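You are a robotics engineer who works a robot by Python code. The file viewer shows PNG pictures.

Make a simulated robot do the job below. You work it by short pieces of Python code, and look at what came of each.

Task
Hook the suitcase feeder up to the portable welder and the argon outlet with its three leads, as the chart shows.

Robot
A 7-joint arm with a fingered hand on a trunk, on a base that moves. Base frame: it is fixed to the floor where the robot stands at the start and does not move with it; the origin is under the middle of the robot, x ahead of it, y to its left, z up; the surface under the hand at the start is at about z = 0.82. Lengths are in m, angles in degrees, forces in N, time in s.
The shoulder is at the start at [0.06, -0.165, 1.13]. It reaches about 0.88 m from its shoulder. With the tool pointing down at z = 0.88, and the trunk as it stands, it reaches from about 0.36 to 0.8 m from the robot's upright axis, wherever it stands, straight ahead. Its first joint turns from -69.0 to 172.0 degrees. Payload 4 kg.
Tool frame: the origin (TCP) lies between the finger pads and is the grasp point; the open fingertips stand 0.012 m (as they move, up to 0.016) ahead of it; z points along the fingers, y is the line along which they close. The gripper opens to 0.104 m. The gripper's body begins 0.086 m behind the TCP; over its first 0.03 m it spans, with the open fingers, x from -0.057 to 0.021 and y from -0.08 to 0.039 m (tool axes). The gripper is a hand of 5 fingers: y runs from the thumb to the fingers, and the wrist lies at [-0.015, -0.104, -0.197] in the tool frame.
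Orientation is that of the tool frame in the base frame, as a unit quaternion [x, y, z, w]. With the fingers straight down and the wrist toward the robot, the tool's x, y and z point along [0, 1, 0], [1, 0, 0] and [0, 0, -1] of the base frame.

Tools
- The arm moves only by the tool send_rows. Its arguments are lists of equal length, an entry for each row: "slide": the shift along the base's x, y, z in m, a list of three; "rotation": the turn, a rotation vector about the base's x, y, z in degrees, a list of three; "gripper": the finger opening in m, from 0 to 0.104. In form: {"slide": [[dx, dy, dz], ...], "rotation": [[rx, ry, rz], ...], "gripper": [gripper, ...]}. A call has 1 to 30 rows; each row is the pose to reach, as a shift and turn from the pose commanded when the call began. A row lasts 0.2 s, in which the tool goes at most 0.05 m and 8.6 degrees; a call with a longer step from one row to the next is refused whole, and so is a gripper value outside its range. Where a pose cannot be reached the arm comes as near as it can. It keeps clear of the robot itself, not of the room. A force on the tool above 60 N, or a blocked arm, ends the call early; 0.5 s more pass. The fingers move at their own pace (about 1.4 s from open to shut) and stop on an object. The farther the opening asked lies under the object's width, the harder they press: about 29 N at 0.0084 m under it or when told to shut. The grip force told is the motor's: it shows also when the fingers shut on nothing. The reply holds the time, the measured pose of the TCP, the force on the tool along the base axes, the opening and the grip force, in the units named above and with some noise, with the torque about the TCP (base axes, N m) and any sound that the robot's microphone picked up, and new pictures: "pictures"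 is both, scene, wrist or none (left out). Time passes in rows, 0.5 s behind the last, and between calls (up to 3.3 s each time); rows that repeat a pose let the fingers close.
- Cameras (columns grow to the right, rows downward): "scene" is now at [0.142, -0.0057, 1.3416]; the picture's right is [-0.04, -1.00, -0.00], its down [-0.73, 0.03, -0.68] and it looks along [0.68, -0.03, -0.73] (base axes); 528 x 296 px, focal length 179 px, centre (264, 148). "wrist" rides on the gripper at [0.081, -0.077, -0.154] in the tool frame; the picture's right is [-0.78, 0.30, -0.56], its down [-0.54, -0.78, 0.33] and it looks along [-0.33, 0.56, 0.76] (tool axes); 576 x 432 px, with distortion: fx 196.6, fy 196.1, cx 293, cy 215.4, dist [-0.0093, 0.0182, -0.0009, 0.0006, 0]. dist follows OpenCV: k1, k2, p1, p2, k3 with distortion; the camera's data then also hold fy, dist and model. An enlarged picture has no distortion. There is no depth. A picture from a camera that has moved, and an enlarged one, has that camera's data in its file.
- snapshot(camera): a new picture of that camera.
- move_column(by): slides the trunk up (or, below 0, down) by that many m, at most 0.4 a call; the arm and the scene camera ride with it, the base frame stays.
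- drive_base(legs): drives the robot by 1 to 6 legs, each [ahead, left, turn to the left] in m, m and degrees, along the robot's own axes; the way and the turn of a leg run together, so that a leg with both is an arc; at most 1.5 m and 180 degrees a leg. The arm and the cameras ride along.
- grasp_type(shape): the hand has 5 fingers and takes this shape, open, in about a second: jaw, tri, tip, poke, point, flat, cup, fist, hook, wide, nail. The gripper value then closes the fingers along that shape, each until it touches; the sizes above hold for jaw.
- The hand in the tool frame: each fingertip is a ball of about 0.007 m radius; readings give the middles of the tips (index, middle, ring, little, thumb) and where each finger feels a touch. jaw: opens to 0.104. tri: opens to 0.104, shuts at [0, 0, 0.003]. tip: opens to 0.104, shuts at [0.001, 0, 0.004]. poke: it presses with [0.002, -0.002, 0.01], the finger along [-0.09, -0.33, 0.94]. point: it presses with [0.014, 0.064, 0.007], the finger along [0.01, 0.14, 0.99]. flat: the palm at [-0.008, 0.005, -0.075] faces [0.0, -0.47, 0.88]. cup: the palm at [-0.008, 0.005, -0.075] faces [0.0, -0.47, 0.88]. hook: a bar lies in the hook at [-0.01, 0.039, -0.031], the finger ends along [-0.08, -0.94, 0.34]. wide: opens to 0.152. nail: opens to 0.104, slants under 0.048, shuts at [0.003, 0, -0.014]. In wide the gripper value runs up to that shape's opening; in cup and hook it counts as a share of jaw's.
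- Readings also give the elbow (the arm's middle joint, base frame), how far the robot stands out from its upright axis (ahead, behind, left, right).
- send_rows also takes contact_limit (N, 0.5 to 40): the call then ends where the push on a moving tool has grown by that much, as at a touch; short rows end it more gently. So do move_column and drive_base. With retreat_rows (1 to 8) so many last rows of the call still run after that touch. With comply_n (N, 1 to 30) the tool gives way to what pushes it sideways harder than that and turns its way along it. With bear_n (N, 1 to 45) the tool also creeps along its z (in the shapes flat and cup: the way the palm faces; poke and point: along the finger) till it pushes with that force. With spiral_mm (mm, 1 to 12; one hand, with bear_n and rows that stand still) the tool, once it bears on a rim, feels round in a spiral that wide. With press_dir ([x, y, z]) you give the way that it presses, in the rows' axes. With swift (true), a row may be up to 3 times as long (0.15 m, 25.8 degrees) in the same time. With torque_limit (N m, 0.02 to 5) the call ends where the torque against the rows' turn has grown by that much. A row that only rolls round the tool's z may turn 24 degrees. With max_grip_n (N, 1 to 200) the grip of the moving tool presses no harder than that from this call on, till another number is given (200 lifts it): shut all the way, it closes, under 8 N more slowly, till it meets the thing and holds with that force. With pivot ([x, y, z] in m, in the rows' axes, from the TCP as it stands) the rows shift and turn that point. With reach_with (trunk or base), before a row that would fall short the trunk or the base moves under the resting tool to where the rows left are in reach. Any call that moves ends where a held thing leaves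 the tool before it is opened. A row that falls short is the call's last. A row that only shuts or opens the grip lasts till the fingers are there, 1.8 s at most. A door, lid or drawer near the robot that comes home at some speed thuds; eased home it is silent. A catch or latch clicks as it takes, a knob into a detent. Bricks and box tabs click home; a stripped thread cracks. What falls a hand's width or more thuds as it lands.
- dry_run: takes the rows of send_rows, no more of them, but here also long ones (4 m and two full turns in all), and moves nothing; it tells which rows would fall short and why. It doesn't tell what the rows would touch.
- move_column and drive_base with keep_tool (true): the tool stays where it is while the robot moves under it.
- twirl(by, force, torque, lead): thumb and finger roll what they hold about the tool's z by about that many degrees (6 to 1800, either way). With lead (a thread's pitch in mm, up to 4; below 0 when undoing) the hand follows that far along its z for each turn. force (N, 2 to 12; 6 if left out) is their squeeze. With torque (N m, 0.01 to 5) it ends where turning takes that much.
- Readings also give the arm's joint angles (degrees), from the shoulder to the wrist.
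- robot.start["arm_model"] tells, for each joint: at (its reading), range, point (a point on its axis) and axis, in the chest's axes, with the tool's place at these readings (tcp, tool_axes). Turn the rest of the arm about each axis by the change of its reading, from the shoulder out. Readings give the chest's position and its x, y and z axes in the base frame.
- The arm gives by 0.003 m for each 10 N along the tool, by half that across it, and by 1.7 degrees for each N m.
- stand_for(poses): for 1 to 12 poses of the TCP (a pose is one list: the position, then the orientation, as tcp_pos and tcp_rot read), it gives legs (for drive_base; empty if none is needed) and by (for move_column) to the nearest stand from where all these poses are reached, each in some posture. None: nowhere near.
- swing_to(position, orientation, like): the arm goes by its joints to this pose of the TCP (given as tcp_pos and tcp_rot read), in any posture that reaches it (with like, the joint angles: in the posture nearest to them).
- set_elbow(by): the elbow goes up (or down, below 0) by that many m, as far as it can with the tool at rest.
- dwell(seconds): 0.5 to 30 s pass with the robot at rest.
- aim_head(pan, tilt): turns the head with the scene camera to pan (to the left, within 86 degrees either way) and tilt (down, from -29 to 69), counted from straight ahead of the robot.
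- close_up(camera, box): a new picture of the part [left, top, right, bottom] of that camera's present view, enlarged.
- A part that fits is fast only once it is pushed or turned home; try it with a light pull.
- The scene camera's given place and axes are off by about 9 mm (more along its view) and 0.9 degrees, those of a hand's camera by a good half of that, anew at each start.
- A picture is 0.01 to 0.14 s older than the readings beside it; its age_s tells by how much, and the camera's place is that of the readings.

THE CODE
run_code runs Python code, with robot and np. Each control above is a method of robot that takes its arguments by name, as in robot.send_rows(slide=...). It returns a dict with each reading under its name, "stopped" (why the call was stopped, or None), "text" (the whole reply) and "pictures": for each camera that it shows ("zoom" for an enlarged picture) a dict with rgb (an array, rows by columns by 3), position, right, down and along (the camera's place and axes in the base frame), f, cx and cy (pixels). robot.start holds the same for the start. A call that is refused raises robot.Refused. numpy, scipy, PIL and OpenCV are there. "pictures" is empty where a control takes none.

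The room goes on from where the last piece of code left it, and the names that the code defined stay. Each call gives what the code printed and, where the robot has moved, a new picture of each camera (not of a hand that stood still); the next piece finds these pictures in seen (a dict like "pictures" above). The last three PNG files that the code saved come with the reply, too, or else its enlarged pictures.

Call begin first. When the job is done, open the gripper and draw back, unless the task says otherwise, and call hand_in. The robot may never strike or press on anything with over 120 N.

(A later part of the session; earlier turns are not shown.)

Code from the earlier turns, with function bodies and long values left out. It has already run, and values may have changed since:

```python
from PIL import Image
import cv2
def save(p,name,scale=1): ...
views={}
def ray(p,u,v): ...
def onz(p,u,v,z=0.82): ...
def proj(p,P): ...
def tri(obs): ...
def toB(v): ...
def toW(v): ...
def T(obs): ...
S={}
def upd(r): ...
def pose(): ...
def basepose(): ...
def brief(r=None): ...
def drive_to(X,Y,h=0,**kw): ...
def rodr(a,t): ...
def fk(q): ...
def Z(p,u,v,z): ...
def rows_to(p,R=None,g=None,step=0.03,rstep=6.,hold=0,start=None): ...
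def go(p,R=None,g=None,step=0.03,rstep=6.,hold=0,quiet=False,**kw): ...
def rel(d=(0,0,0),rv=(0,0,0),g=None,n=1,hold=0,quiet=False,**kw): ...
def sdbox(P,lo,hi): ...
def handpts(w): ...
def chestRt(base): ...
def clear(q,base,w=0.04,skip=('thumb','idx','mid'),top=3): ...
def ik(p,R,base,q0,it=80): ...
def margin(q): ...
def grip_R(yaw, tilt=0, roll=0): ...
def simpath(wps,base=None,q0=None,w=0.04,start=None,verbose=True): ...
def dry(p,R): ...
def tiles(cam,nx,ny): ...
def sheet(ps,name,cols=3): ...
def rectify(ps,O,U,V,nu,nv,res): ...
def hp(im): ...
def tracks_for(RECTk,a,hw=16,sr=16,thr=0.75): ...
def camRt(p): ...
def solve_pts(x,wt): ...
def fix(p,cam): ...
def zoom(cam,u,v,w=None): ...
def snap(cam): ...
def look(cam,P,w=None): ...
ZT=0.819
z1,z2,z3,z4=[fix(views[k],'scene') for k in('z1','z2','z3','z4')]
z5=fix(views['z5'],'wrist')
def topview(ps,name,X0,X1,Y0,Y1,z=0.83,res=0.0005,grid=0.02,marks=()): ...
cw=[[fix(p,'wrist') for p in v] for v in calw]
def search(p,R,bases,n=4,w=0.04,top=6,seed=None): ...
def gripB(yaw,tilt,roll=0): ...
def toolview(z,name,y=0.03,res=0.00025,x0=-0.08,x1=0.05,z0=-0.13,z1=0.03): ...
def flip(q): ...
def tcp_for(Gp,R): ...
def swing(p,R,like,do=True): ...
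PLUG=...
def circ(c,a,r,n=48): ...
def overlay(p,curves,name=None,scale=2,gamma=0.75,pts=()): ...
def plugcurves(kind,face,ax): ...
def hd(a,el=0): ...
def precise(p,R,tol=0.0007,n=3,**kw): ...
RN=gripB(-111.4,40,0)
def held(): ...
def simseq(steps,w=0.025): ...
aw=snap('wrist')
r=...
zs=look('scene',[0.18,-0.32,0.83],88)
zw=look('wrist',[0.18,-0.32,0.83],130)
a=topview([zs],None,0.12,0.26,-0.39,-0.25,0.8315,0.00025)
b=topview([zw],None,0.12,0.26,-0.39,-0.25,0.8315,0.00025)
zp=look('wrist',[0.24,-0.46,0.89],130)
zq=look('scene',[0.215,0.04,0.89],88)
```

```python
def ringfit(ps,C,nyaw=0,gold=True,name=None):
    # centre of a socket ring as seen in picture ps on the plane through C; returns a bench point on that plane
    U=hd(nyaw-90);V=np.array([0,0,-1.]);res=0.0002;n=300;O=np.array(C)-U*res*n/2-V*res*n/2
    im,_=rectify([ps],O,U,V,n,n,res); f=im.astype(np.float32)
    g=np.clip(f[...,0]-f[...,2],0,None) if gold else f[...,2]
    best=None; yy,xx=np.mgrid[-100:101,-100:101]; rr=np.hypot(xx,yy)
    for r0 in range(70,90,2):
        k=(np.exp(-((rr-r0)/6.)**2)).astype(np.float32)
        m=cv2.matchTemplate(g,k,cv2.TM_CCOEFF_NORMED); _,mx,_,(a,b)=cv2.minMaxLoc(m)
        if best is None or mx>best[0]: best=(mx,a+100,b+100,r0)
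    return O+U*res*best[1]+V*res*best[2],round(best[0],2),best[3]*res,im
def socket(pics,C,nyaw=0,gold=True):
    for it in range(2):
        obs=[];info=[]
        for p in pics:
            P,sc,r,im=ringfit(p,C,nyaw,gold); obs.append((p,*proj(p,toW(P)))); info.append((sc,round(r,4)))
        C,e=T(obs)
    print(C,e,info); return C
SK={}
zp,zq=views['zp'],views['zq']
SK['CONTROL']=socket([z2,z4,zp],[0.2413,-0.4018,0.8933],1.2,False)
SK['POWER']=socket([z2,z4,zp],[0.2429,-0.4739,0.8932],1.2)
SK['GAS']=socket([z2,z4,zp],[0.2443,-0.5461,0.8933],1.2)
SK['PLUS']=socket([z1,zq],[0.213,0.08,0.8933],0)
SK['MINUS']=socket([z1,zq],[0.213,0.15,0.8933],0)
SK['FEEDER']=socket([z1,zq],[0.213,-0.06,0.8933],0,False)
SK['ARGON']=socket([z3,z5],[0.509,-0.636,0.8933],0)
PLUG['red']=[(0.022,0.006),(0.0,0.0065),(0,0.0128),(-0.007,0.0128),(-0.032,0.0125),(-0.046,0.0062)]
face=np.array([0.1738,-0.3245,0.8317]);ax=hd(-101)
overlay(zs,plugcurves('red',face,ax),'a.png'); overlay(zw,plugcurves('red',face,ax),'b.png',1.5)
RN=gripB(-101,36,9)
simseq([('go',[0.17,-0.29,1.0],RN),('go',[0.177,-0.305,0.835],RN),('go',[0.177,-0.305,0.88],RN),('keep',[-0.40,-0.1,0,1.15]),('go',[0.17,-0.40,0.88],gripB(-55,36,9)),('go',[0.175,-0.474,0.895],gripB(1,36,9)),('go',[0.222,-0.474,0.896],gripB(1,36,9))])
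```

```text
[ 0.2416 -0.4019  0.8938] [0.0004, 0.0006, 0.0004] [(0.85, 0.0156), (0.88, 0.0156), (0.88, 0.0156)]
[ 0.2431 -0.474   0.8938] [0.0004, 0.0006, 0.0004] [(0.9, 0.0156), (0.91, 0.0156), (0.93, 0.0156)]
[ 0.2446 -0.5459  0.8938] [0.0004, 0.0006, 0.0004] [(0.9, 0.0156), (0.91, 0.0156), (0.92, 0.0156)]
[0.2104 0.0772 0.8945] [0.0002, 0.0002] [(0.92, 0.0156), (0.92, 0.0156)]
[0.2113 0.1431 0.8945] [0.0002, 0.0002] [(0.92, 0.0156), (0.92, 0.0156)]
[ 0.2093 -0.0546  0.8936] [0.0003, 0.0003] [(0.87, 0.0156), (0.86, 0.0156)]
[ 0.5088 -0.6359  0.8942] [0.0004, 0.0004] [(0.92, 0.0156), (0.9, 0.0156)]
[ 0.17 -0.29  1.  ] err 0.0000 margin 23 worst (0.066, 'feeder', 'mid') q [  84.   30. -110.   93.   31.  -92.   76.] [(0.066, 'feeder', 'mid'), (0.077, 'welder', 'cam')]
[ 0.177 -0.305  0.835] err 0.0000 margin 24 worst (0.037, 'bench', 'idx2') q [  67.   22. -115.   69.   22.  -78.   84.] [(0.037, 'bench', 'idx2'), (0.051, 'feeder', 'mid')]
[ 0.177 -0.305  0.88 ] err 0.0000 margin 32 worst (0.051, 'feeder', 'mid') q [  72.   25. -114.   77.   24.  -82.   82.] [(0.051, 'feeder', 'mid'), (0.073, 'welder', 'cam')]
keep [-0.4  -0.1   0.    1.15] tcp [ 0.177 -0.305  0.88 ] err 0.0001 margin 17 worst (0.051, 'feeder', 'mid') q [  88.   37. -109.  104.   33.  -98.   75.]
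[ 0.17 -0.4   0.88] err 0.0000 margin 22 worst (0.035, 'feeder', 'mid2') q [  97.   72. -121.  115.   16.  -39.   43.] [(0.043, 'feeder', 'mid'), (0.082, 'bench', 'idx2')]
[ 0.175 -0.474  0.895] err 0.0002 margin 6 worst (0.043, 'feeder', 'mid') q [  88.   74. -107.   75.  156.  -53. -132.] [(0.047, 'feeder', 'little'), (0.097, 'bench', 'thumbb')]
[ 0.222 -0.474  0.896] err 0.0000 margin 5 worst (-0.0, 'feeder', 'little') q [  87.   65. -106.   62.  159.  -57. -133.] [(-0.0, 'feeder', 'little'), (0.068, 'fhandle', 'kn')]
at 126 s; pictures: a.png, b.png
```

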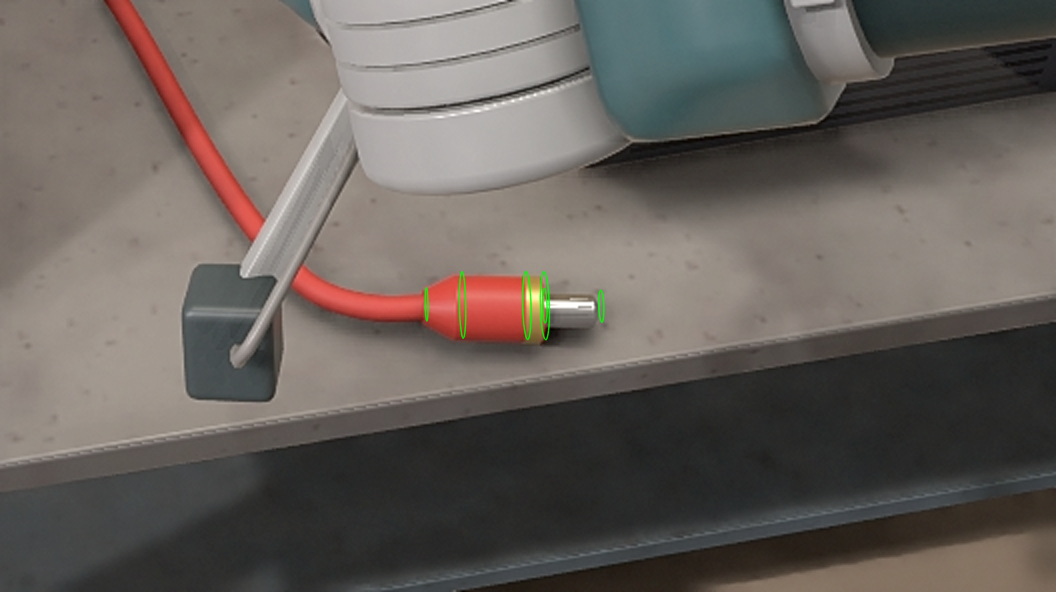

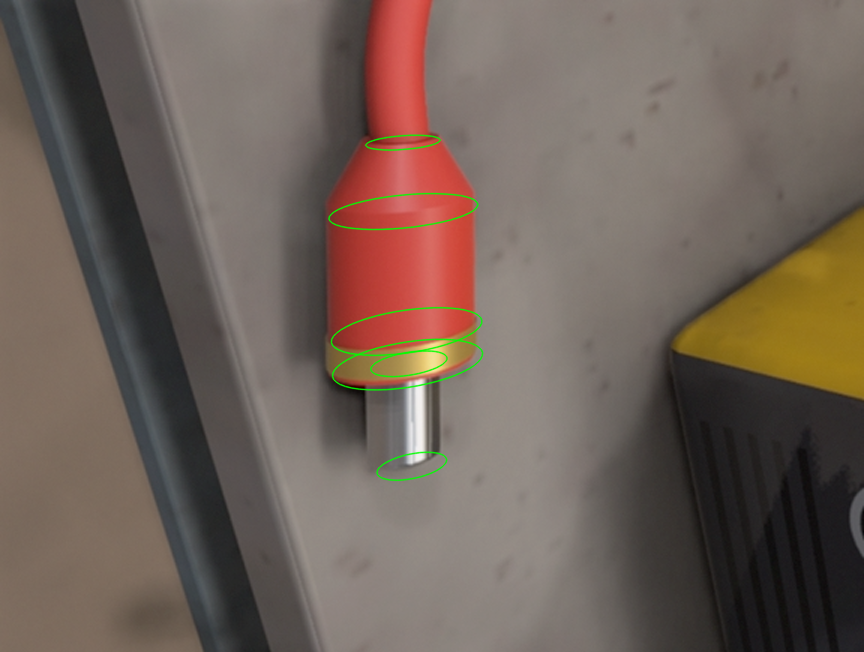

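```python
PLUG['red'][0]=(0.021,0.006)
face=np.array([0.1730,-0.3243,0.8315]);ax=hd(-102)
RN=gripB(-102,37,10)
def pickpose(face,ax,R,back,r,low=0.0078):
    # TCP such that the tips straddle the axis and the lowest tip ball centre is 'low' over the bench
    tips=np.array([[0.0085,r+.0055,0.004],[-0.009,r+.0055,0.004],[0,-r-.0055,0.0022]]); tw=R.apply(tips)
    mid=(tw[2]+(tw[0]+tw[1])/2)/2; p=face-back*ax-mid; p[2]=ZT+low-tw[:,2].min()
    print('tip heights',(p+tw)[:,2]-ZT); return p
tp=pickpose(face,ax,RN,0.020,0.0125)
go([0.17,-0.29,1.0],RN,g=0.042,quiet=True)
go(tp+[0,0,0.05],RN,quiet=True)
precise(tp+[0,0,0.03],RN,contact_limit=5)
go(tp+[0,0,0.003],RN,step=0.004,contact_limit=4,hold=1)
rel(g=0.03,hold=1,quiet=True)
precise(tp,RN,contact_limit=3,n=2)
overlay(look('scene',face,88),plugcurves('red',face,ax),'a.png'); overlay(look('wrist',face,120),plugcurves('red',face,ax),'b.png',1.5);
```

```text
tip heights [0.0078 0.0182 0.008 ]
t 131.6 stop None | p [ 0.178  -0.3031  0.8599] x [ 0.269  0.758 -0.594] y [ 0.963 -0.206  0.173] z [ 0.008 -0.619 -0.786]
  F [-0.6 -0.2 -0.1] T [ 0.    0.01 -0.03] w 0.0414 g 0.1 q [69.6, 23.3, -114.4, 73.5, 22.1, -82.5, 83.4] base [-0.436 -0.099  0.011  1.317]
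  >> joints allow a turn about the tool's z of: [60.0, -130.0]
t 133.4 stop None | p [ 0.1771 -0.3036  0.8339] x [ 0.267  0.764 -0.588] y [ 0.963 -0.201  0.177] z [ 0.017 -0.614 -0.789]
  F [-0.  -0.1  0.9] T [0.03 0.02 0.01] w 0.0414 g 0.0 q [66.6, 21.8, -114.4, 69.3, 20.2, -79.9, 84.6] base [-0.436 -0.099  0.011  1.317]
  >> touch: [-, -, -, -, [0.0049, -0.0296, 0.0098]]
  >> joints allow a turn about the tool's z of: [60.0, -120.0]
t 136.7 stop stopped in row 2: the force on the tool changed by as much as was asked; the commanded pose now lies on the row's line, as far along as the tool got | p [ 0.1753 -0.3029  0.8336] x [ 0.26   0.759 -0.597] y [ 0.966 -0.199  0.167] z [ 0.008 -0.62  -0.785]
  F [-5.3 -0.4  2.5] T [ 0.01  0.11 -0.03] w 0.0293 g 0.2 q [66.4, 21.3, -114.3, 68.5, 20.7, -80.1, 83.7] base [-0.439 -0.099  0.011  1.315]
  >> touch: [-, -, -, -, [0.0035, -0.026, 0.0115]]
  >> joints allow a turn about the tool's z of: [50.0, -120.0]
  >> stopped in row 2: the force on the tool changed by as much as was asked; the commanded pose now lies on the row's line, as far along as the tool got
t 136.7 stop stopped in row 2: the force on the tool changed by as much as was asked; the commanded pose now lies on the row's line, as far along as the tool got | p [ 0.1753 -0.3029  0.8336] x [ 0.26   0.759 -0.597] y [ 0.966 -0.199  0.167] z [ 0.008 -0.62  -0.785]
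  F [-5.3 -0.4  2.5] T [ 0.01  0.11 -0.03] w 0.0293 g 0.2 q [66.4, 21.3, -114.3, 68.5, 20.7, -80.1, 83.7] base [-0.439 -0.099  0.011  1.315]
  >> touch: [-, -, -, -, [0.0035, -0.026, 0.0115]]
  >> joints allow a turn about the tool's z of: [50.0, -120.0]
  >> stopped in row 2: the force on the tool changed by as much as was asked; the commanded pose now lies on the row's line, as far along as the tool got
at 137 s; pictures: scene, wrist, a.png, b.png
```

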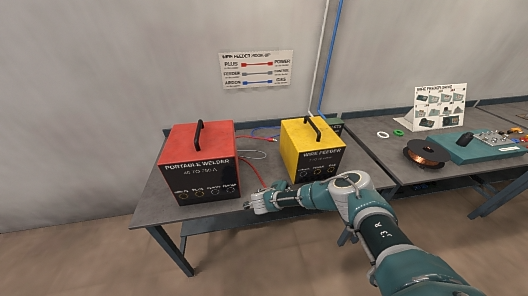

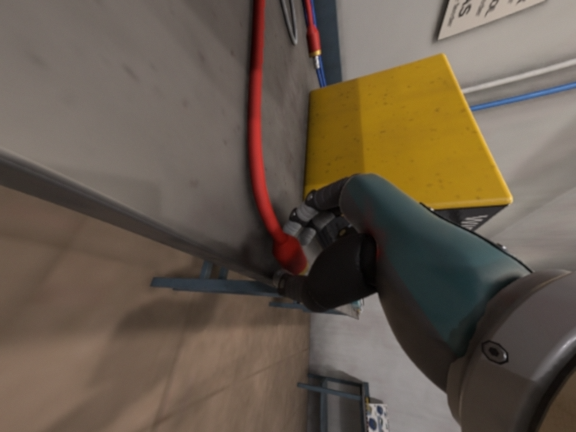

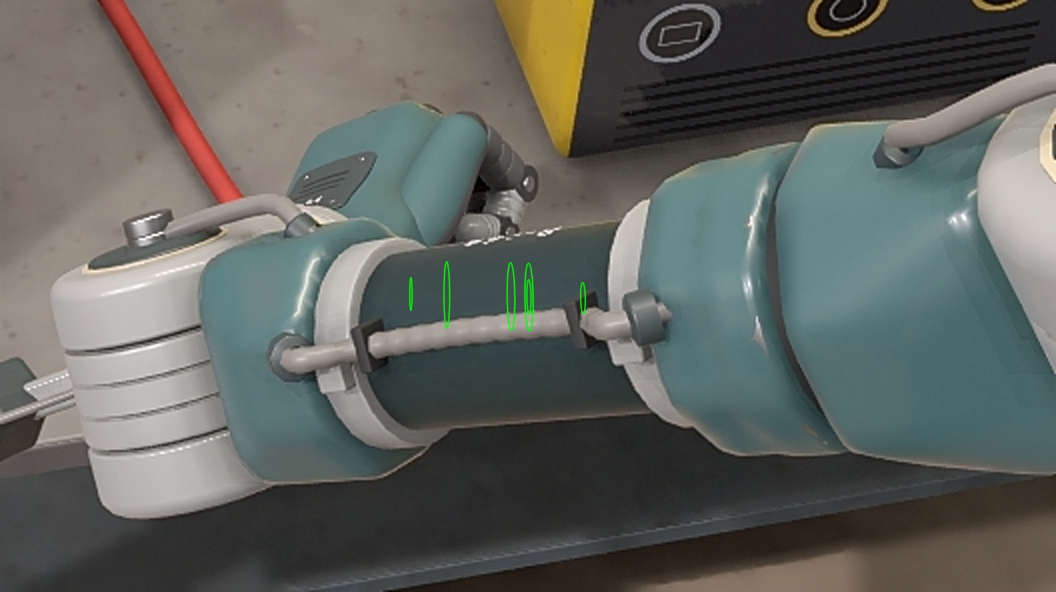

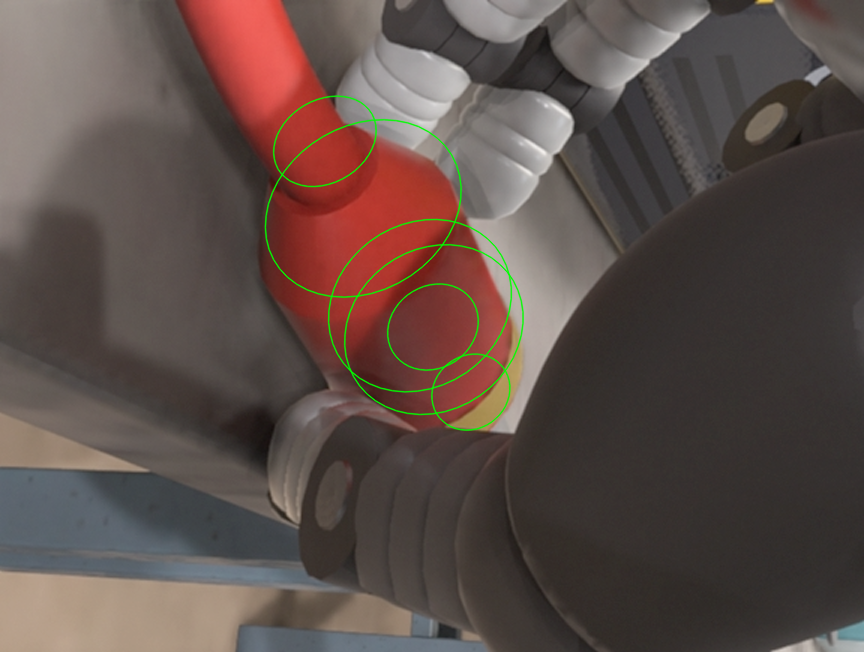

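```python
rel([0,0,0.003],hold=1)
RN=gripB(-102,37,6.5)
p,_=pose()
precise(np.array([0.1755,-0.3025,0.8342]),RN,n=2)
rel(g=0.024,hold=2)
rel([0,0,-0.0008],g=0.018,hold=2)
rel(g=0.010,hold=4); print(S['fingertips'])
overlay(look('wrist',face,120),plugcurves('red',face,ax),'b.png',1.5);
```

```text
t 137.4 stop None | p [ 0.176  -0.3028  0.8355] x [ 0.26   0.759 -0.597] y [ 0.966 -0.199  0.167] z [ 0.008 -0.62  -0.785]
  F [-5.7 -1.3 -0.6] T [0.03 0.03 0.04] w 0.0293 g 0.1 q [66.5, 21.5, -114.2, 69.1, 20.7, -80.3, 83.6] base [-0.438 -0.099 -0.002  1.315]
  >> touch: [-, -, -, -, [0.0038, -0.0275, 0.0126]]
  >> joints allow a turn about the tool's z of: [60.0, -120.0]
t 139.1 stop None | p [ 0.1752 -0.3046  0.8345] x [ 0.228  0.767 -0.599] y [ 0.973 -0.202  0.111] z [-0.036 -0.608 -0.793]
  F [-4.8 -0.1  3.5] T [ 0.04  0.01 -0.06] w 0.0308 g 0.1 q [66.8, 21.6, -113.1, 68.2, 23.5, -78.8, 80.2] base [-0.439 -0.099  0.011  1.315]
  >> touch: [[0.0123, 0.0232, 0.0119], -, -, -, [0.0053, -0.026, 0.0107]]
  >> joints allow a turn about the tool's z of: [50.0, -110.0]
t 140.6 stop None | p [ 0.1769 -0.3037  0.8356] x [ 0.23   0.769 -0.596] y [ 0.973 -0.203  0.113] z [-0.034 -0.605 -0.795]
  F [ 1.3 -0.1  2.2] T [ 0.03 -0.06  0.01] w 0.0236 g 5.8 q [66.9, 21.7, -113.0, 68.2, 23.6, -78.8, 80.1] base [-0.438 -0.099  0.011  1.316]
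  >> mean force: [-3.73, -0.69, 1.82]
  >> touch: [[0.0107, 0.0158, 0.0081], [-0.0074, 0.0119, 0.0053], -, -, [-0.0015, -0.0128, 0.0033]]
  >> joints allow a turn about the tool's z of: [50.0, -110.0]
t 141.7 stop None | p [ 0.1762 -0.3035  0.8351] x [ 0.233  0.767 -0.598] y [ 0.972 -0.206  0.114] z [-0.036 -0.607 -0.794]
  F [1.3 0.6 2.9] T [-0.03 -0.07 -0.01] w 0.0215 g 11.6 q [66.9, 21.8, -113.0, 68.4, 23.5, -78.9, 80.2] base [-0.438 -0.098  0.011  1.316]
  >> mean force: [1.18, 0.59, 2.69]
  >> touch: [[0.009, 0.0121, 0.0051], [-0.0064, 0.0115, 0.0039], -, -, [-0.0006, -0.0121, 0.0032]]
  >> joints allow a turn about the tool's z of: [50.0, -110.0]
t 142.8 stop None | p [ 0.1765 -0.3038  0.8337] x [ 0.227  0.769 -0.598] y [ 0.973 -0.202  0.11 ] z [-0.036 -0.607 -0.794]
  F [0.7 0.4 2.7] T [-0.12  0.03  0.  ] w 0.0182 g 28.6 q [66.9, 21.6, -113.0, 68.2, 23.6, -78.8, 80.1] base [-0.438 -0.098  0.006  1.316]
  >> mean force: [0.97, 0.56, 2.86]
  >> touch: [[0.0072, 0.0127, 0.0027], [-0.0084, 0.0103, 0.0042], -, -, [-0.0003, -0.0116, 0.0031]]
  >> joints allow a turn about the tool's z of: [50.0, -110.0]
[[0.0071, 0.0156, 0.0037], [-0.0088, 0.0152, 0.003], [-0.0256, -0.0034, -0.0646], [-0.0363, -0.0063, -0.07], [0.0, -0.0172, 0.0028]]
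at 143 s; pictures: scene, wrist, b.png
```

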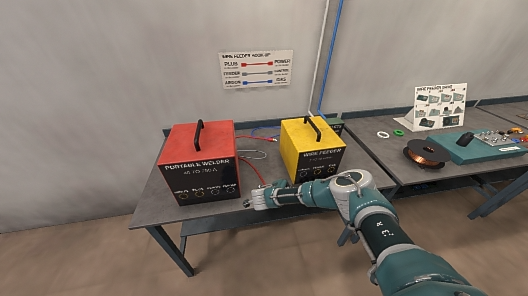

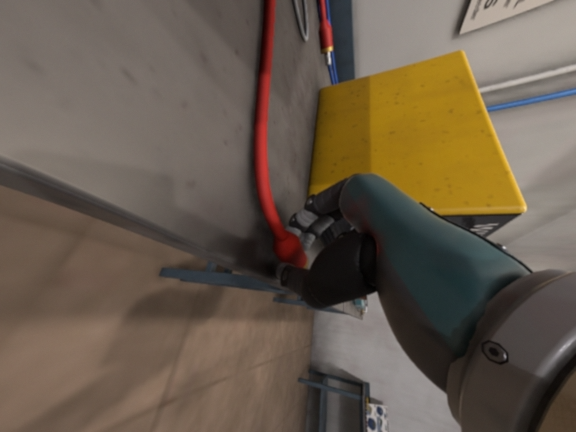

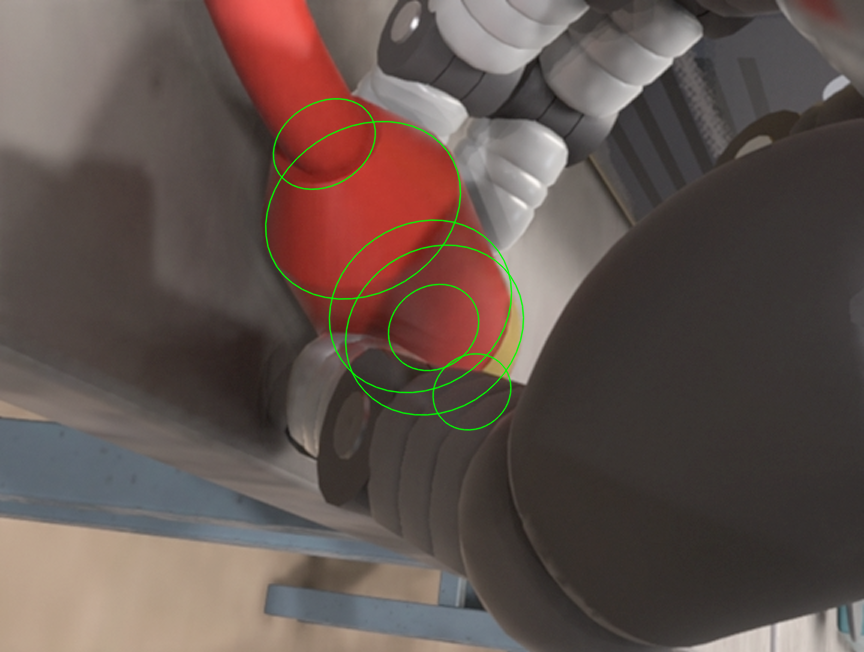

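```python
p,R=pose(); H={'kind':'red','face':R.inv().apply(face-p),'ax':R.inv().apply(ax)}; print(H)
rel([0.003,0,0.02],n=4,hold=2); print(S['fingertips'])
def heldview(cam='wrist',w=None,name=None,scale=1):
    f,a=held(); return overlay(look(cam,f,w or (88 if cam=='scene' else 120)),plugcurves(H['kind'],f,a),name,scale)
i1=heldview()
upd(robot.dwell(seconds=6)); brief(); print(S['fingertips'])
i2=heldview(); sheet([i1,i2],'a.png',2)
simseq([('keep',[-0.40,-0.18,0,1.12]),('go',[0.185,-0.42,0.87],gripB(-80,37,6)),('go',[0.18,-0.47,0.885],gripB(-40,37,0)),('go',[0.18,-0.474,0.895],gripB(1,37,-10)),('go',[0.222,-0.474,0.896],gripB(1,37,-10))])
simseq([('keep',[-0.36,-0.15,0,1.05]),('go',[0.185,-0.42,0.87],gripB(-80,37,6)),('go',[0.18,-0.47,0.885],gripB(-40,37,-10)),('go',[0.18,-0.474,0.895],gripB(1,37,-10)),('go',[0.222,-0.474,0.896],gripB(1,37,-10))])
```

```text
{'kind': 'red', 'face': array([-0.0152,  0.0005,  0.0143]), 'ax': array([-0.7992, -0.0051,  0.601 ])}
t 144.5 stop None | p [ 0.18   -0.3035  0.8521] x [ 0.229  0.769 -0.597] y [ 0.973 -0.205  0.109] z [-0.038 -0.605 -0.795]
  F [-0.9  1.1 -0.4] T [-0.01  0.03 -0.05] w 0.0169 g 26.3 q [68.5, 22.9, -112.1, 70.9, 24.2, -80.4, 78.9] base [-0.437 -0.099  0.011  1.316]
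  >> mean force: [0.21, 0.0, -0.95]
  >> touch: [[0.0106, 0.0104, 0.0017], [-0.0083, 0.0107, 0.0073], -, -, [0.0, -0.0126, 0.003]]
  >> joints allow a turn about the tool's z of: [60.0, -120.0]
[[0.0125, 0.014, 0.0032], [-0.0102, 0.0153, 0.0032], [-0.0259, -0.0041, -0.0656], [-0.0379, -0.0048, -0.0714], [0.0, -0.0172, 0.0028]]
t 150.5 stop None | p [ 0.1799 -0.3035  0.852 ] x [ 0.227  0.769 -0.598] y [ 0.973 -0.204  0.107] z [-0.039 -0.606 -0.794]
  F [-0.2  0.7 -0.2] T [-0.01  0.   -0.05] w 0.0164 g 22.8 q [68.5, 22.9, -112.1, 70.9, 24.2, -80.4, 78.9] base [-0.437 -0.099  0.011  1.316]
  >> mean force: [0.44, 0.3, -1.09]
  >> touch: [[0.0096, 0.0107, 0.0019], [-0.0061, 0.0102, 0.0056], -, -, [0.0001, -0.0138, 0.003]]
[[0.0103, 0.0141, 0.0037], [-0.0082, 0.0142, 0.0042], [-0.0259, -0.0041, -0.0656], [-0.0379, -0.0048, -0.0714], [0.0017, -0.018, 0.003]]
keep [-0.4  -0.18  0.    1.12] tcp [ 0.1798 -0.3036  0.852 ] err 0.0001 margin 10 worst (0.05, 'feeder', 'little') q [  85.   24. -103.   96.   37. -105.   74.]
[ 0.185 -0.42   0.87 ] err 0.0000 margin 14 worst (0.015, 'feeder', 'mid2') q [  92.   51. -109.  112.   27.  -78.   56.] [(0.016, 'feeder', 'mid2'), (0.07, 'bench', 'idx2')]
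[ 0.18  -0.47   0.885] err 0.0001 margin 28 worst (0.019, 'feeder', 'mid2') q [ 104.   71. -119.  112.   48.  -34.    2.] [(0.029, 'feeder', 'little'), (0.081, 'bench', 'idx2')]
[ 0.18  -0.474  0.895] err 0.0002 margin 21 worst (0.03, 'feeder', 'little') q [ 107.   71. -120.   97.  119.  -38.  -97.] [(0.043, 'feeder', 'little'), (0.084, 'bench', 'idx2')]
[ 0.222 -0.474  0.896] err 0.0000 margin 28 worst (0.001, 'feeder', 'little') q [ 104.   64. -117.   87.  125.  -39. -101.] [(0.001, 'feeder', 'little'), (0.074, 'fhandle', 'palm')]
keep [-0.36 -0.15  0.    1.05] tcp [ 0.1798 -0.3036  0.852 ] err 0.0002 margin 3 worst (0.05, 'feeder', 'little') q [  92.   32. -100.  110.   42. -112.   73.]
[ 0.185 -0.42   0.87 ] err 0.0000 margin 8 worst (0.015, 'feeder', 'mid2') q [  98.   61. -104.  123.   34.  -83.   48.] [(0.016, 'feeder', 'mid2'), (0.07, 'bench', 'idx2')]
[ 0.18  -0.47   0.885] err 0.0000 margin 21 worst (0.018, 'feeder', 'mid2') q [ 107.   77. -106.  116.   66.  -54.  -18.] [(0.022, 'feeder', 'little'), (0.074, 'bench', 'idx2')]
[ 0.18  -0.474  0.895] err 0.0000 margin 29 worst (0.024, 'feeder', 'little') q [ 106.   81. -104.  102.  114.  -53.  -92.] [(0.043, 'feeder', 'little'), (0.084, 'bench', 'idx2')]
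[ 0.222 -0.474  0.896] err 0.0000 margin 43 worst (0.001, 'feeder', 'little') q [ 105.   74. -104.   93.  117.  -53.  -95.] [(0.001, 'feeder', 'little'), (0.074, 'fhandle', 'palm')]
at 150 s; pictures: scene, wrist, a.png
```

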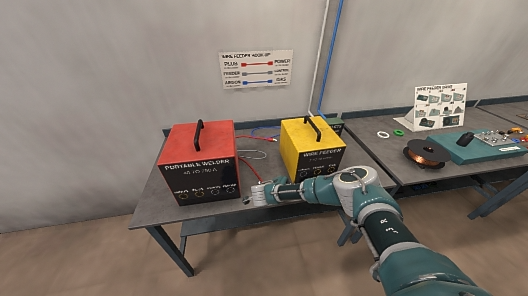

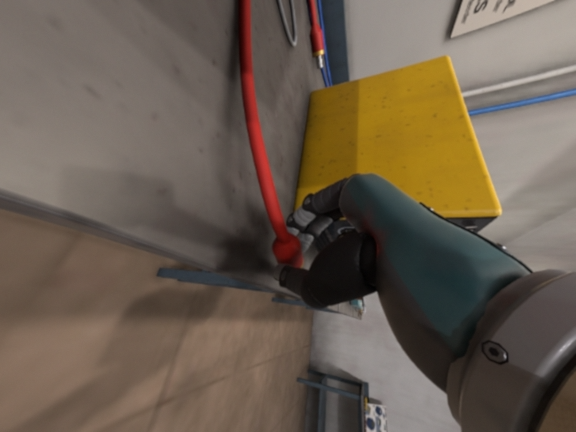

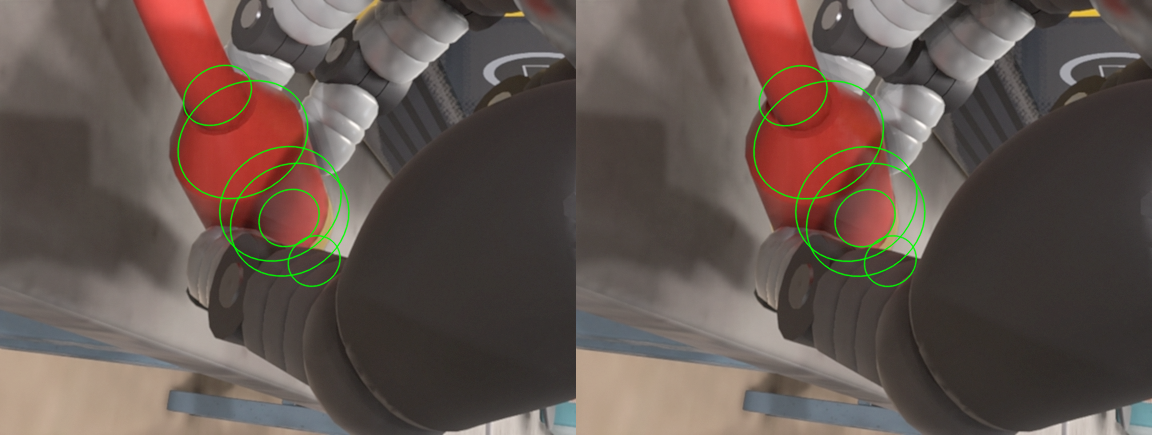

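```python
simseq([('go',[0.195,-0.305,0.85],gripB(-45,37,6.5))])
r=go([0.195,-0.305,0.85],gripB(-45,33,6.5),g=0.014,rstep=6)
i1=heldview()
if not r['stopped']:
    r=rel([0,0,-0.018],n=4,contact_limit=3)
    rel(g=0.04,hold=2)
    rel([0,0,0.06],n=4,hold=1)
zs=look('scene',[0.195,-0.305,0.83],88); zw=look('wrist',[0.195,-0.305,0.83],160)
Image.fromarray(i1).save('b.png')
a=topview([zs],None,0.12,0.26,-0.38,-0.24,0.8315,0.00025);b=topview([zw],None,0.12,0.26,-0.38,-0.24,0.8315,0.00025)
sheet([a,b],'a.png',2)
```

```text
[ 0.195 -0.305  0.85 ] err 0.0000 margin 24 worst (0.047, 'feeder', 'little') q [  73.   41. -123.   83.  -15.  -32.   74.] [(0.05, 'bench', 'idx2'), (0.05, 'feeder', 'little')]
t 152.9 stop None | p [ 0.1957 -0.3046  0.8526] x [-0.547  0.636 -0.544] y [0.705 0.701 0.111] z [ 0.452 -0.323 -0.832]
  F [ 3.6  2.6 -1.4] T [-0.04 -0.   -0.25] w 0.0192 g 18.2 q [74.3, 42.8, -121.7, 83.3, -10.5, -28.2, 71.6] base [-0.437 -0.1    0.024  1.317]
  >> touch: [[0.0089, 0.0135, 0.0031], [-0.0071, 0.0113, 0.0049], -, -, [0.0016, -0.0119, 0.0032]]
  >> joints allow a turn about the tool's z of: [190.0, -290.0]
t 154.4 stop stopped in row 4: the force on the tool changed by as much as was asked; the commanded pose now lies on the row's line, as far along as the tool got | p [ 0.1969 -0.3038  0.8384] x [-0.544  0.64  -0.543] y [0.707 0.698 0.114] z [ 0.452 -0.322 -0.832]
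  F [ 3.5  2.5 -1.9] T [-0.04 -0.03 -0.19] w 0.0193 g 17.7 q [71.6, 42.0, -120.0, 81.0, -12.4, -27.7, 72.4] base [-0.437 -0.1    0.011  1.317]
  >> touch: [[0.0073, 0.0128, 0.0013], [-0.0074, 0.0109, 0.004], -, -, [-0.0003, -0.0119, 0.0034]]
  >> joints allow a turn about the tool's z of: [180.0, -40.0]
  >> stopped in row 4: the force on the tool changed by as much as was asked; the commanded pose now lies on the row's line, as far along as the tool got
t 156.4 stop None | p [ 0.1947 -0.3054  0.8378] x [-0.547  0.637 -0.543] y [0.704 0.701 0.113] z [ 0.453 -0.321 -0.832]
  F [-0.5  0.2  0. ] T [ 0.01 -0.02 -0.01] w 0.0399 g 0.1 q [71.5, 42.1, -119.9, 80.9, -12.5, -27.4, 72.5] base [-0.437 -0.1    0.011  1.316]
  >> mean force: [0.51, 0.6, -0.23]
  >> joints allow a turn about the tool's z of: [180.0, -40.0]
t 157.7 stop None | p [ 0.1935 -0.3046  0.8966] x [-0.547  0.637 -0.543] y [0.704 0.701 0.113] z [ 0.453 -0.321 -0.832]
  F [0.3 0.1 0.4] T [-0.01 -0.04  0.  ] w 0.0399 g 0.0 q [81.1, 45.4, -124.4, 90.1, -3.4, -29.7, 66.6] base [-0.438 -0.099  0.011  1.319]
  >> joints allow a turn about the tool's z of: [210.0, -30.0]
at 158 s; pictures: scene, wrist, b.png, a.png
```

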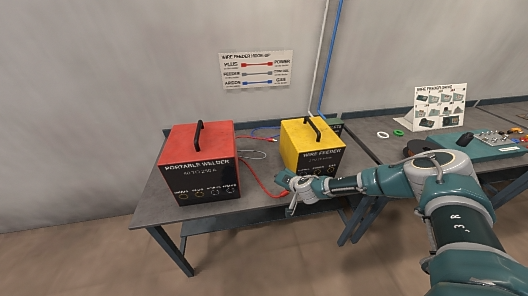

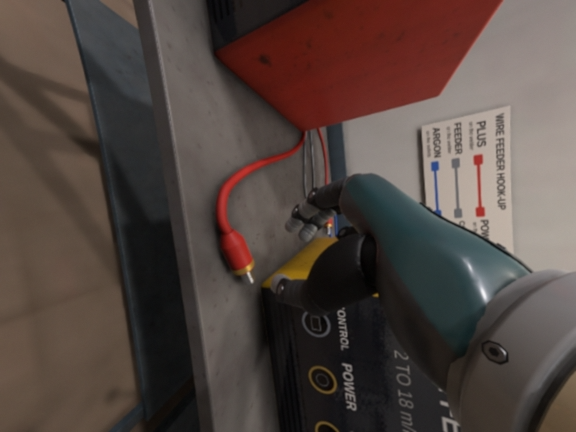

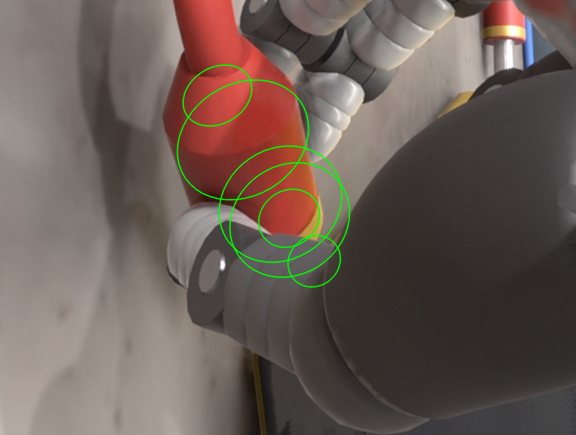

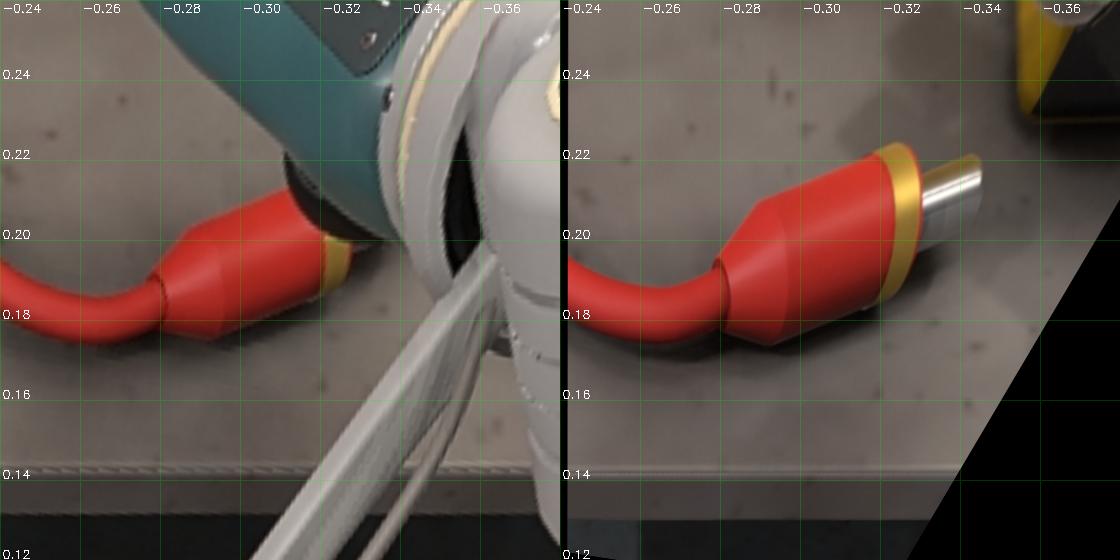

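```python
simseq([('go',[0.15,-0.3,1.05],gripB(-60,33,6.5)),('go',[0.15,-0.3,1.3],gripB(-70,30,0))])
go([0.15,-0.3,1.05],gripB(-60,33,6.5),quiet=True); go([0.15,-0.3,1.3],gripB(-70,30,0),quiet=True)
upd(robot.move_column(by=0.06)); brief()
try: swing([0.13,-0.2,1.3],grip_R(75),[115,30,-100,105,-100,85,-85])
except robot.Refused as ex: print(ex)
```

```text
[ 0.15 -0.3   1.05] err 0.0000 margin 18 worst (0.05, 'feeder', 'little') q [ 104.   51. -128.  114.   24.  -53.   58.] [(0.082, 'feeder', 'mid'), (0.149, 'welder', 'kn')]
[ 0.15 -0.3   1.3 ] err 0.0000 margin 19 worst (0.087, 'feeder', 'mid') q [ 134.   45. -120.  105.   75.  -69.   30.] [(0.264, 'feeder', 'idx'), (0.273, 'fhandle', 'mid')]
t 163.1 stop None | p [ 0.152  -0.2985  1.3601] x [-0.296  0.814 -0.499] y [ 0.941  0.339 -0.004] z [ 0.166 -0.471 -0.866]
  F [ 0.5 -0.3 -0.3] T [ 0.    0.   -0.01] w 0.04 g 0.0 q [128.4, 46.8, -112.1, 105.3, 72.5, -74.3, 29.5] base [-0.437 -0.1    0.011  1.382]
target [ 116.   40. -103.  106. -106.   82.  -98.] err 0.0001 worst (0.213, 'welder', 'idx')
t 167.9 stop None | p [ 0.13  -0.201  1.302] x [0.263 0.965 0.   ] y [ 0.965 -0.263 -0.003] z [-0.003  0.001 -1.   ]
  F [ 0.3 -0.   0.4] T [ 0.01 -0.    0.05] w 0.04 g 0.1 q [115.2, 40.1, -101.6, 106.5, -106.9, 83.4, -98.1] base [-0.438 -0.1    0.011  1.384]
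at 168 s; pictures: scene, wrist
```

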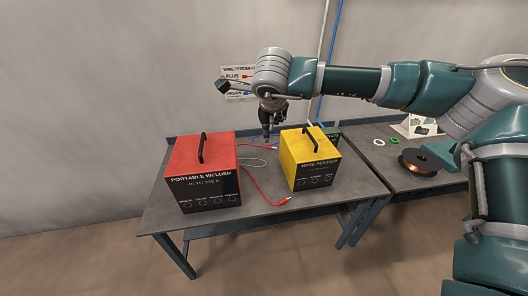

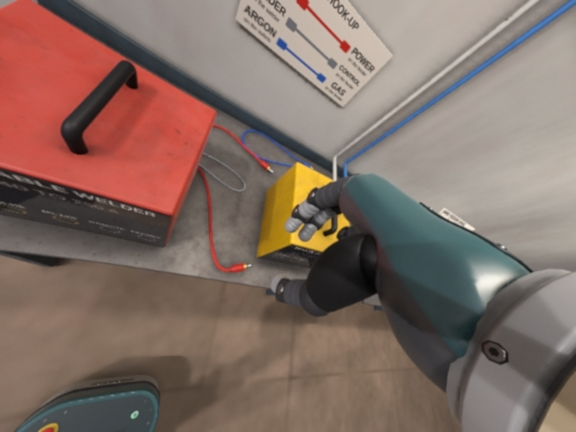

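```python
drive_to(-0.06,-0.15); go([0.56,-0.22,1.25],grip_R(75),hold=1)
upd(robot.aim_head(pan=0,tilt=50))
def survey(name='a.png',X0=0.12,X1=0.8,Y0=-0.7,Y1=0.25,cam='wrist',res=0.0007,z=0.826):
    t=[fix(p,cam) for p in tiles(cam,3,2 if cam=='scene' else 3)]; topview(t,name,X0,X1,Y0,Y1,z,res,0.05); return t
tw=survey()
```

```text
t 172.0 stop None | p [ 0.5596 -0.222   1.2486] x [0.261 0.965 0.001] y [ 0.965 -0.261  0.001] z [ 0.002  0.001 -1.   ]
  F [ 0.1 -0.4 -0.1] T [0.03 0.01 0.  ] w 0.04 g 0.1 q [108.1, 32.9, -103.9, 95.4, -112.2, 77.3, -98.4] base [-0.066 -0.148  0.684  1.383]
  >> joints allow a turn about the tool's z of: [110.0, -50.0]
at 173 s; pictures: scene, wrist, a.png
```

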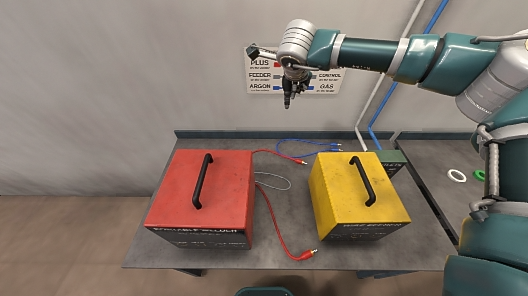

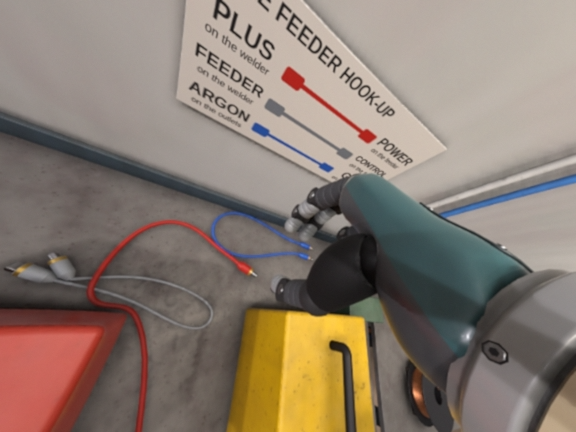

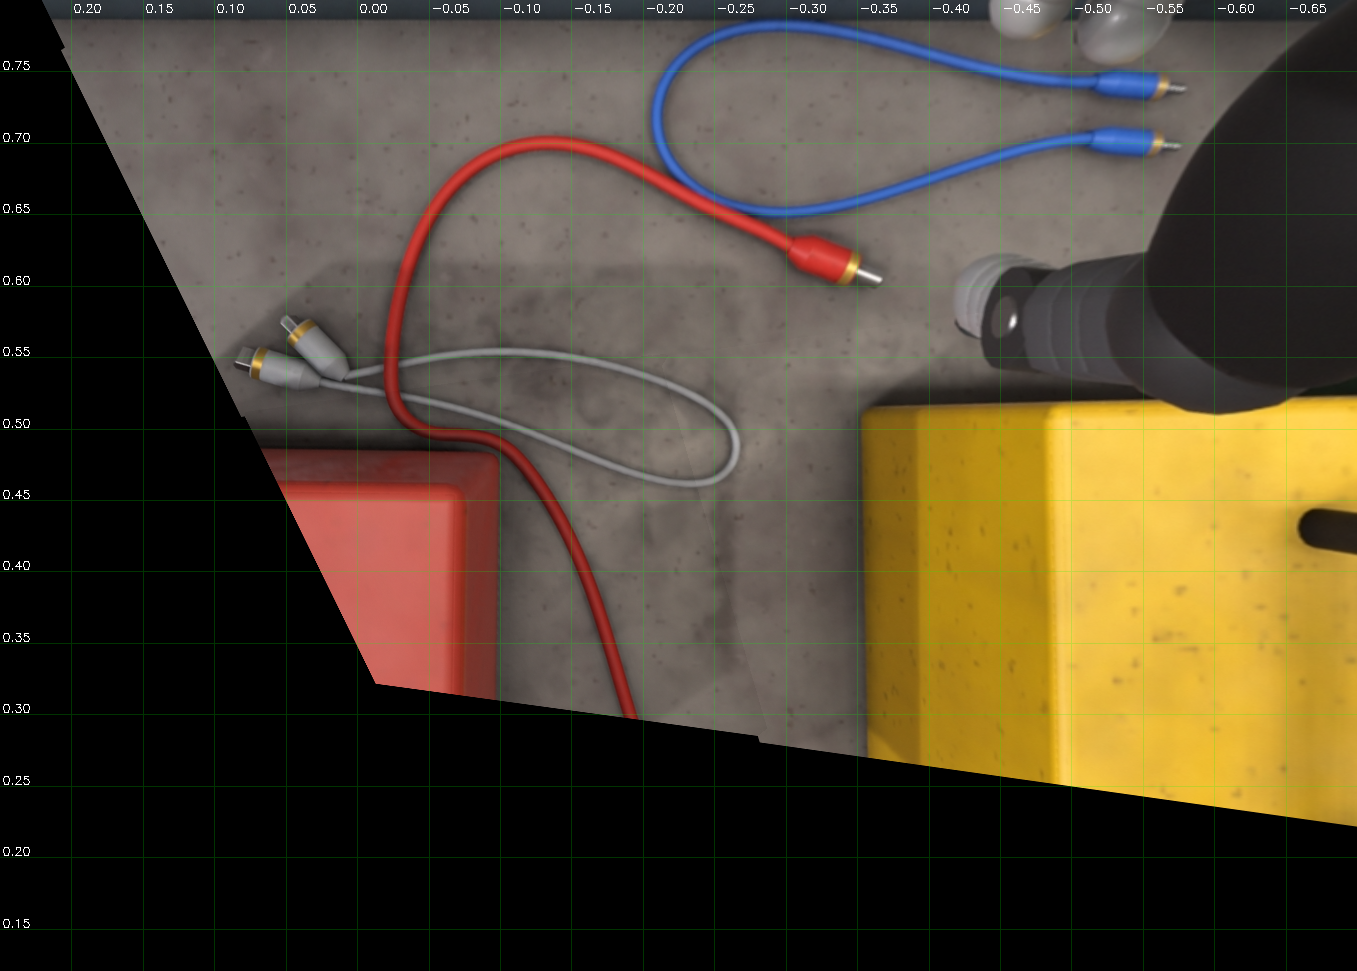

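```python
upd(robot.aim_head(pan=5,tilt=25))
def toolgrid(z,name,O,U,V,su,sv,res=0.0003,lab=(0,2)):
    p,R=pose(); nu=int(su/res);nv=int(sv/res);O=np.array(O,float);U=np.array(U,float);V=np.array(V,float)
    im,_=rectify([z],p+R.apply(O),R.apply(U),R.apply(V),nu,nv,res); im=(255*(im/255.)**.6).astype(np.uint8)
    for a in np.arange(0,su,.02):
        u=int(round(a/res)); cv2.line(im,(u,0),(u,nv),(0,160,0),1); cv2.putText(im,'%d'%round((O+U*a)[lab[0]]*1000),(u+1,10),0,.35,(255,0,0),1)
    for a in np.arange(0,sv,.02):
        v=int(round(a/res)); cv2.line(im,(0,v),(nu,v),(0,160,0),1); cv2.putText(im,'%d'%round((O+V*a)[lab[1]]*1000),(1,v-1),0,.35,(255,0,0),1)
    return im
go([0.5,-0.2,1.36],grip_R(90,0,22),hold=2); p,R=pose()
z=look('scene',p+R.apply([0.03,-0.09,-0.17]),230); print(R.inv().apply(toB(z['position'])-p))
a=toolgrid(z,None,[0.14,-0.09,-0.28],[-1,0,0],[0,0,1],0.24,0.2)
go([0.5,-0.2,1.36],grip_R(0,20,0),hold=2); p,R=pose()
z=look('scene',p+R.apply([0.03,-0.05,-0.12]),300); print(R.inv().apply(toB(z['position'])-p))
Image.fromarray(a).save('a.png'); save(z,'b.png',2)
b0=fix(views['b0'],'scene');b1=fix(views['b1'],'scene')
t1=topview(cw[4],None,0.23,0.53,-0.6,-0.34,1.04,0.0005);t2=topview(cw[4],None,0.23,0.53,-0.6,-0.34,1.078,0.0005)
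sheet([t1,t2],'c.png',2)
```

```text
t 176.0 stop None | p [ 0.5007 -0.1984  1.3633] x [ 0.     1.    -0.001] y [ 0.927 -0.    -0.375] z [-0.375 -0.001 -0.927]
  F [-0.1  0.   0.3] T [ 0.01 -0.01 -0.06] w 0.04 g 0.0 q [114.6, 28.4, -92.8, 79.8, -82.3, 93.3, -128.0] base [-0.066 -0.148  0.684  1.383]
  >> mean force: [-0.4, -0.05, 0.27]
  >> joints allow a turn about the tool's z of: [80.0, -40.0]
[ 0.0619 -0.4848 -0.0898]
t 180.0 stop None | p [ 0.5    -0.1998  1.3582] x [ 0.94  -0.002  0.341] y [-0.001 -1.    -0.003] z [ 0.341  0.003 -0.94 ]
  F [-0.4  0.6  0. ] T [ 0.   -0.02 -0.02] w 0.04 g 0.1 q [130.1, 13.2, -116.8, 88.4, -82.3, 104.6, -21.8] base [-0.064 -0.148  0.684  1.382]
  >> mean force: [-0.23, -0.07, 0.24]
  >> joints allow a turn about the tool's z of: [210.0, -140.0]
[-0.299  -0.0653 -0.3947]
at 180 s; pictures: scene, wrist, a.png, b.png, c.png
```

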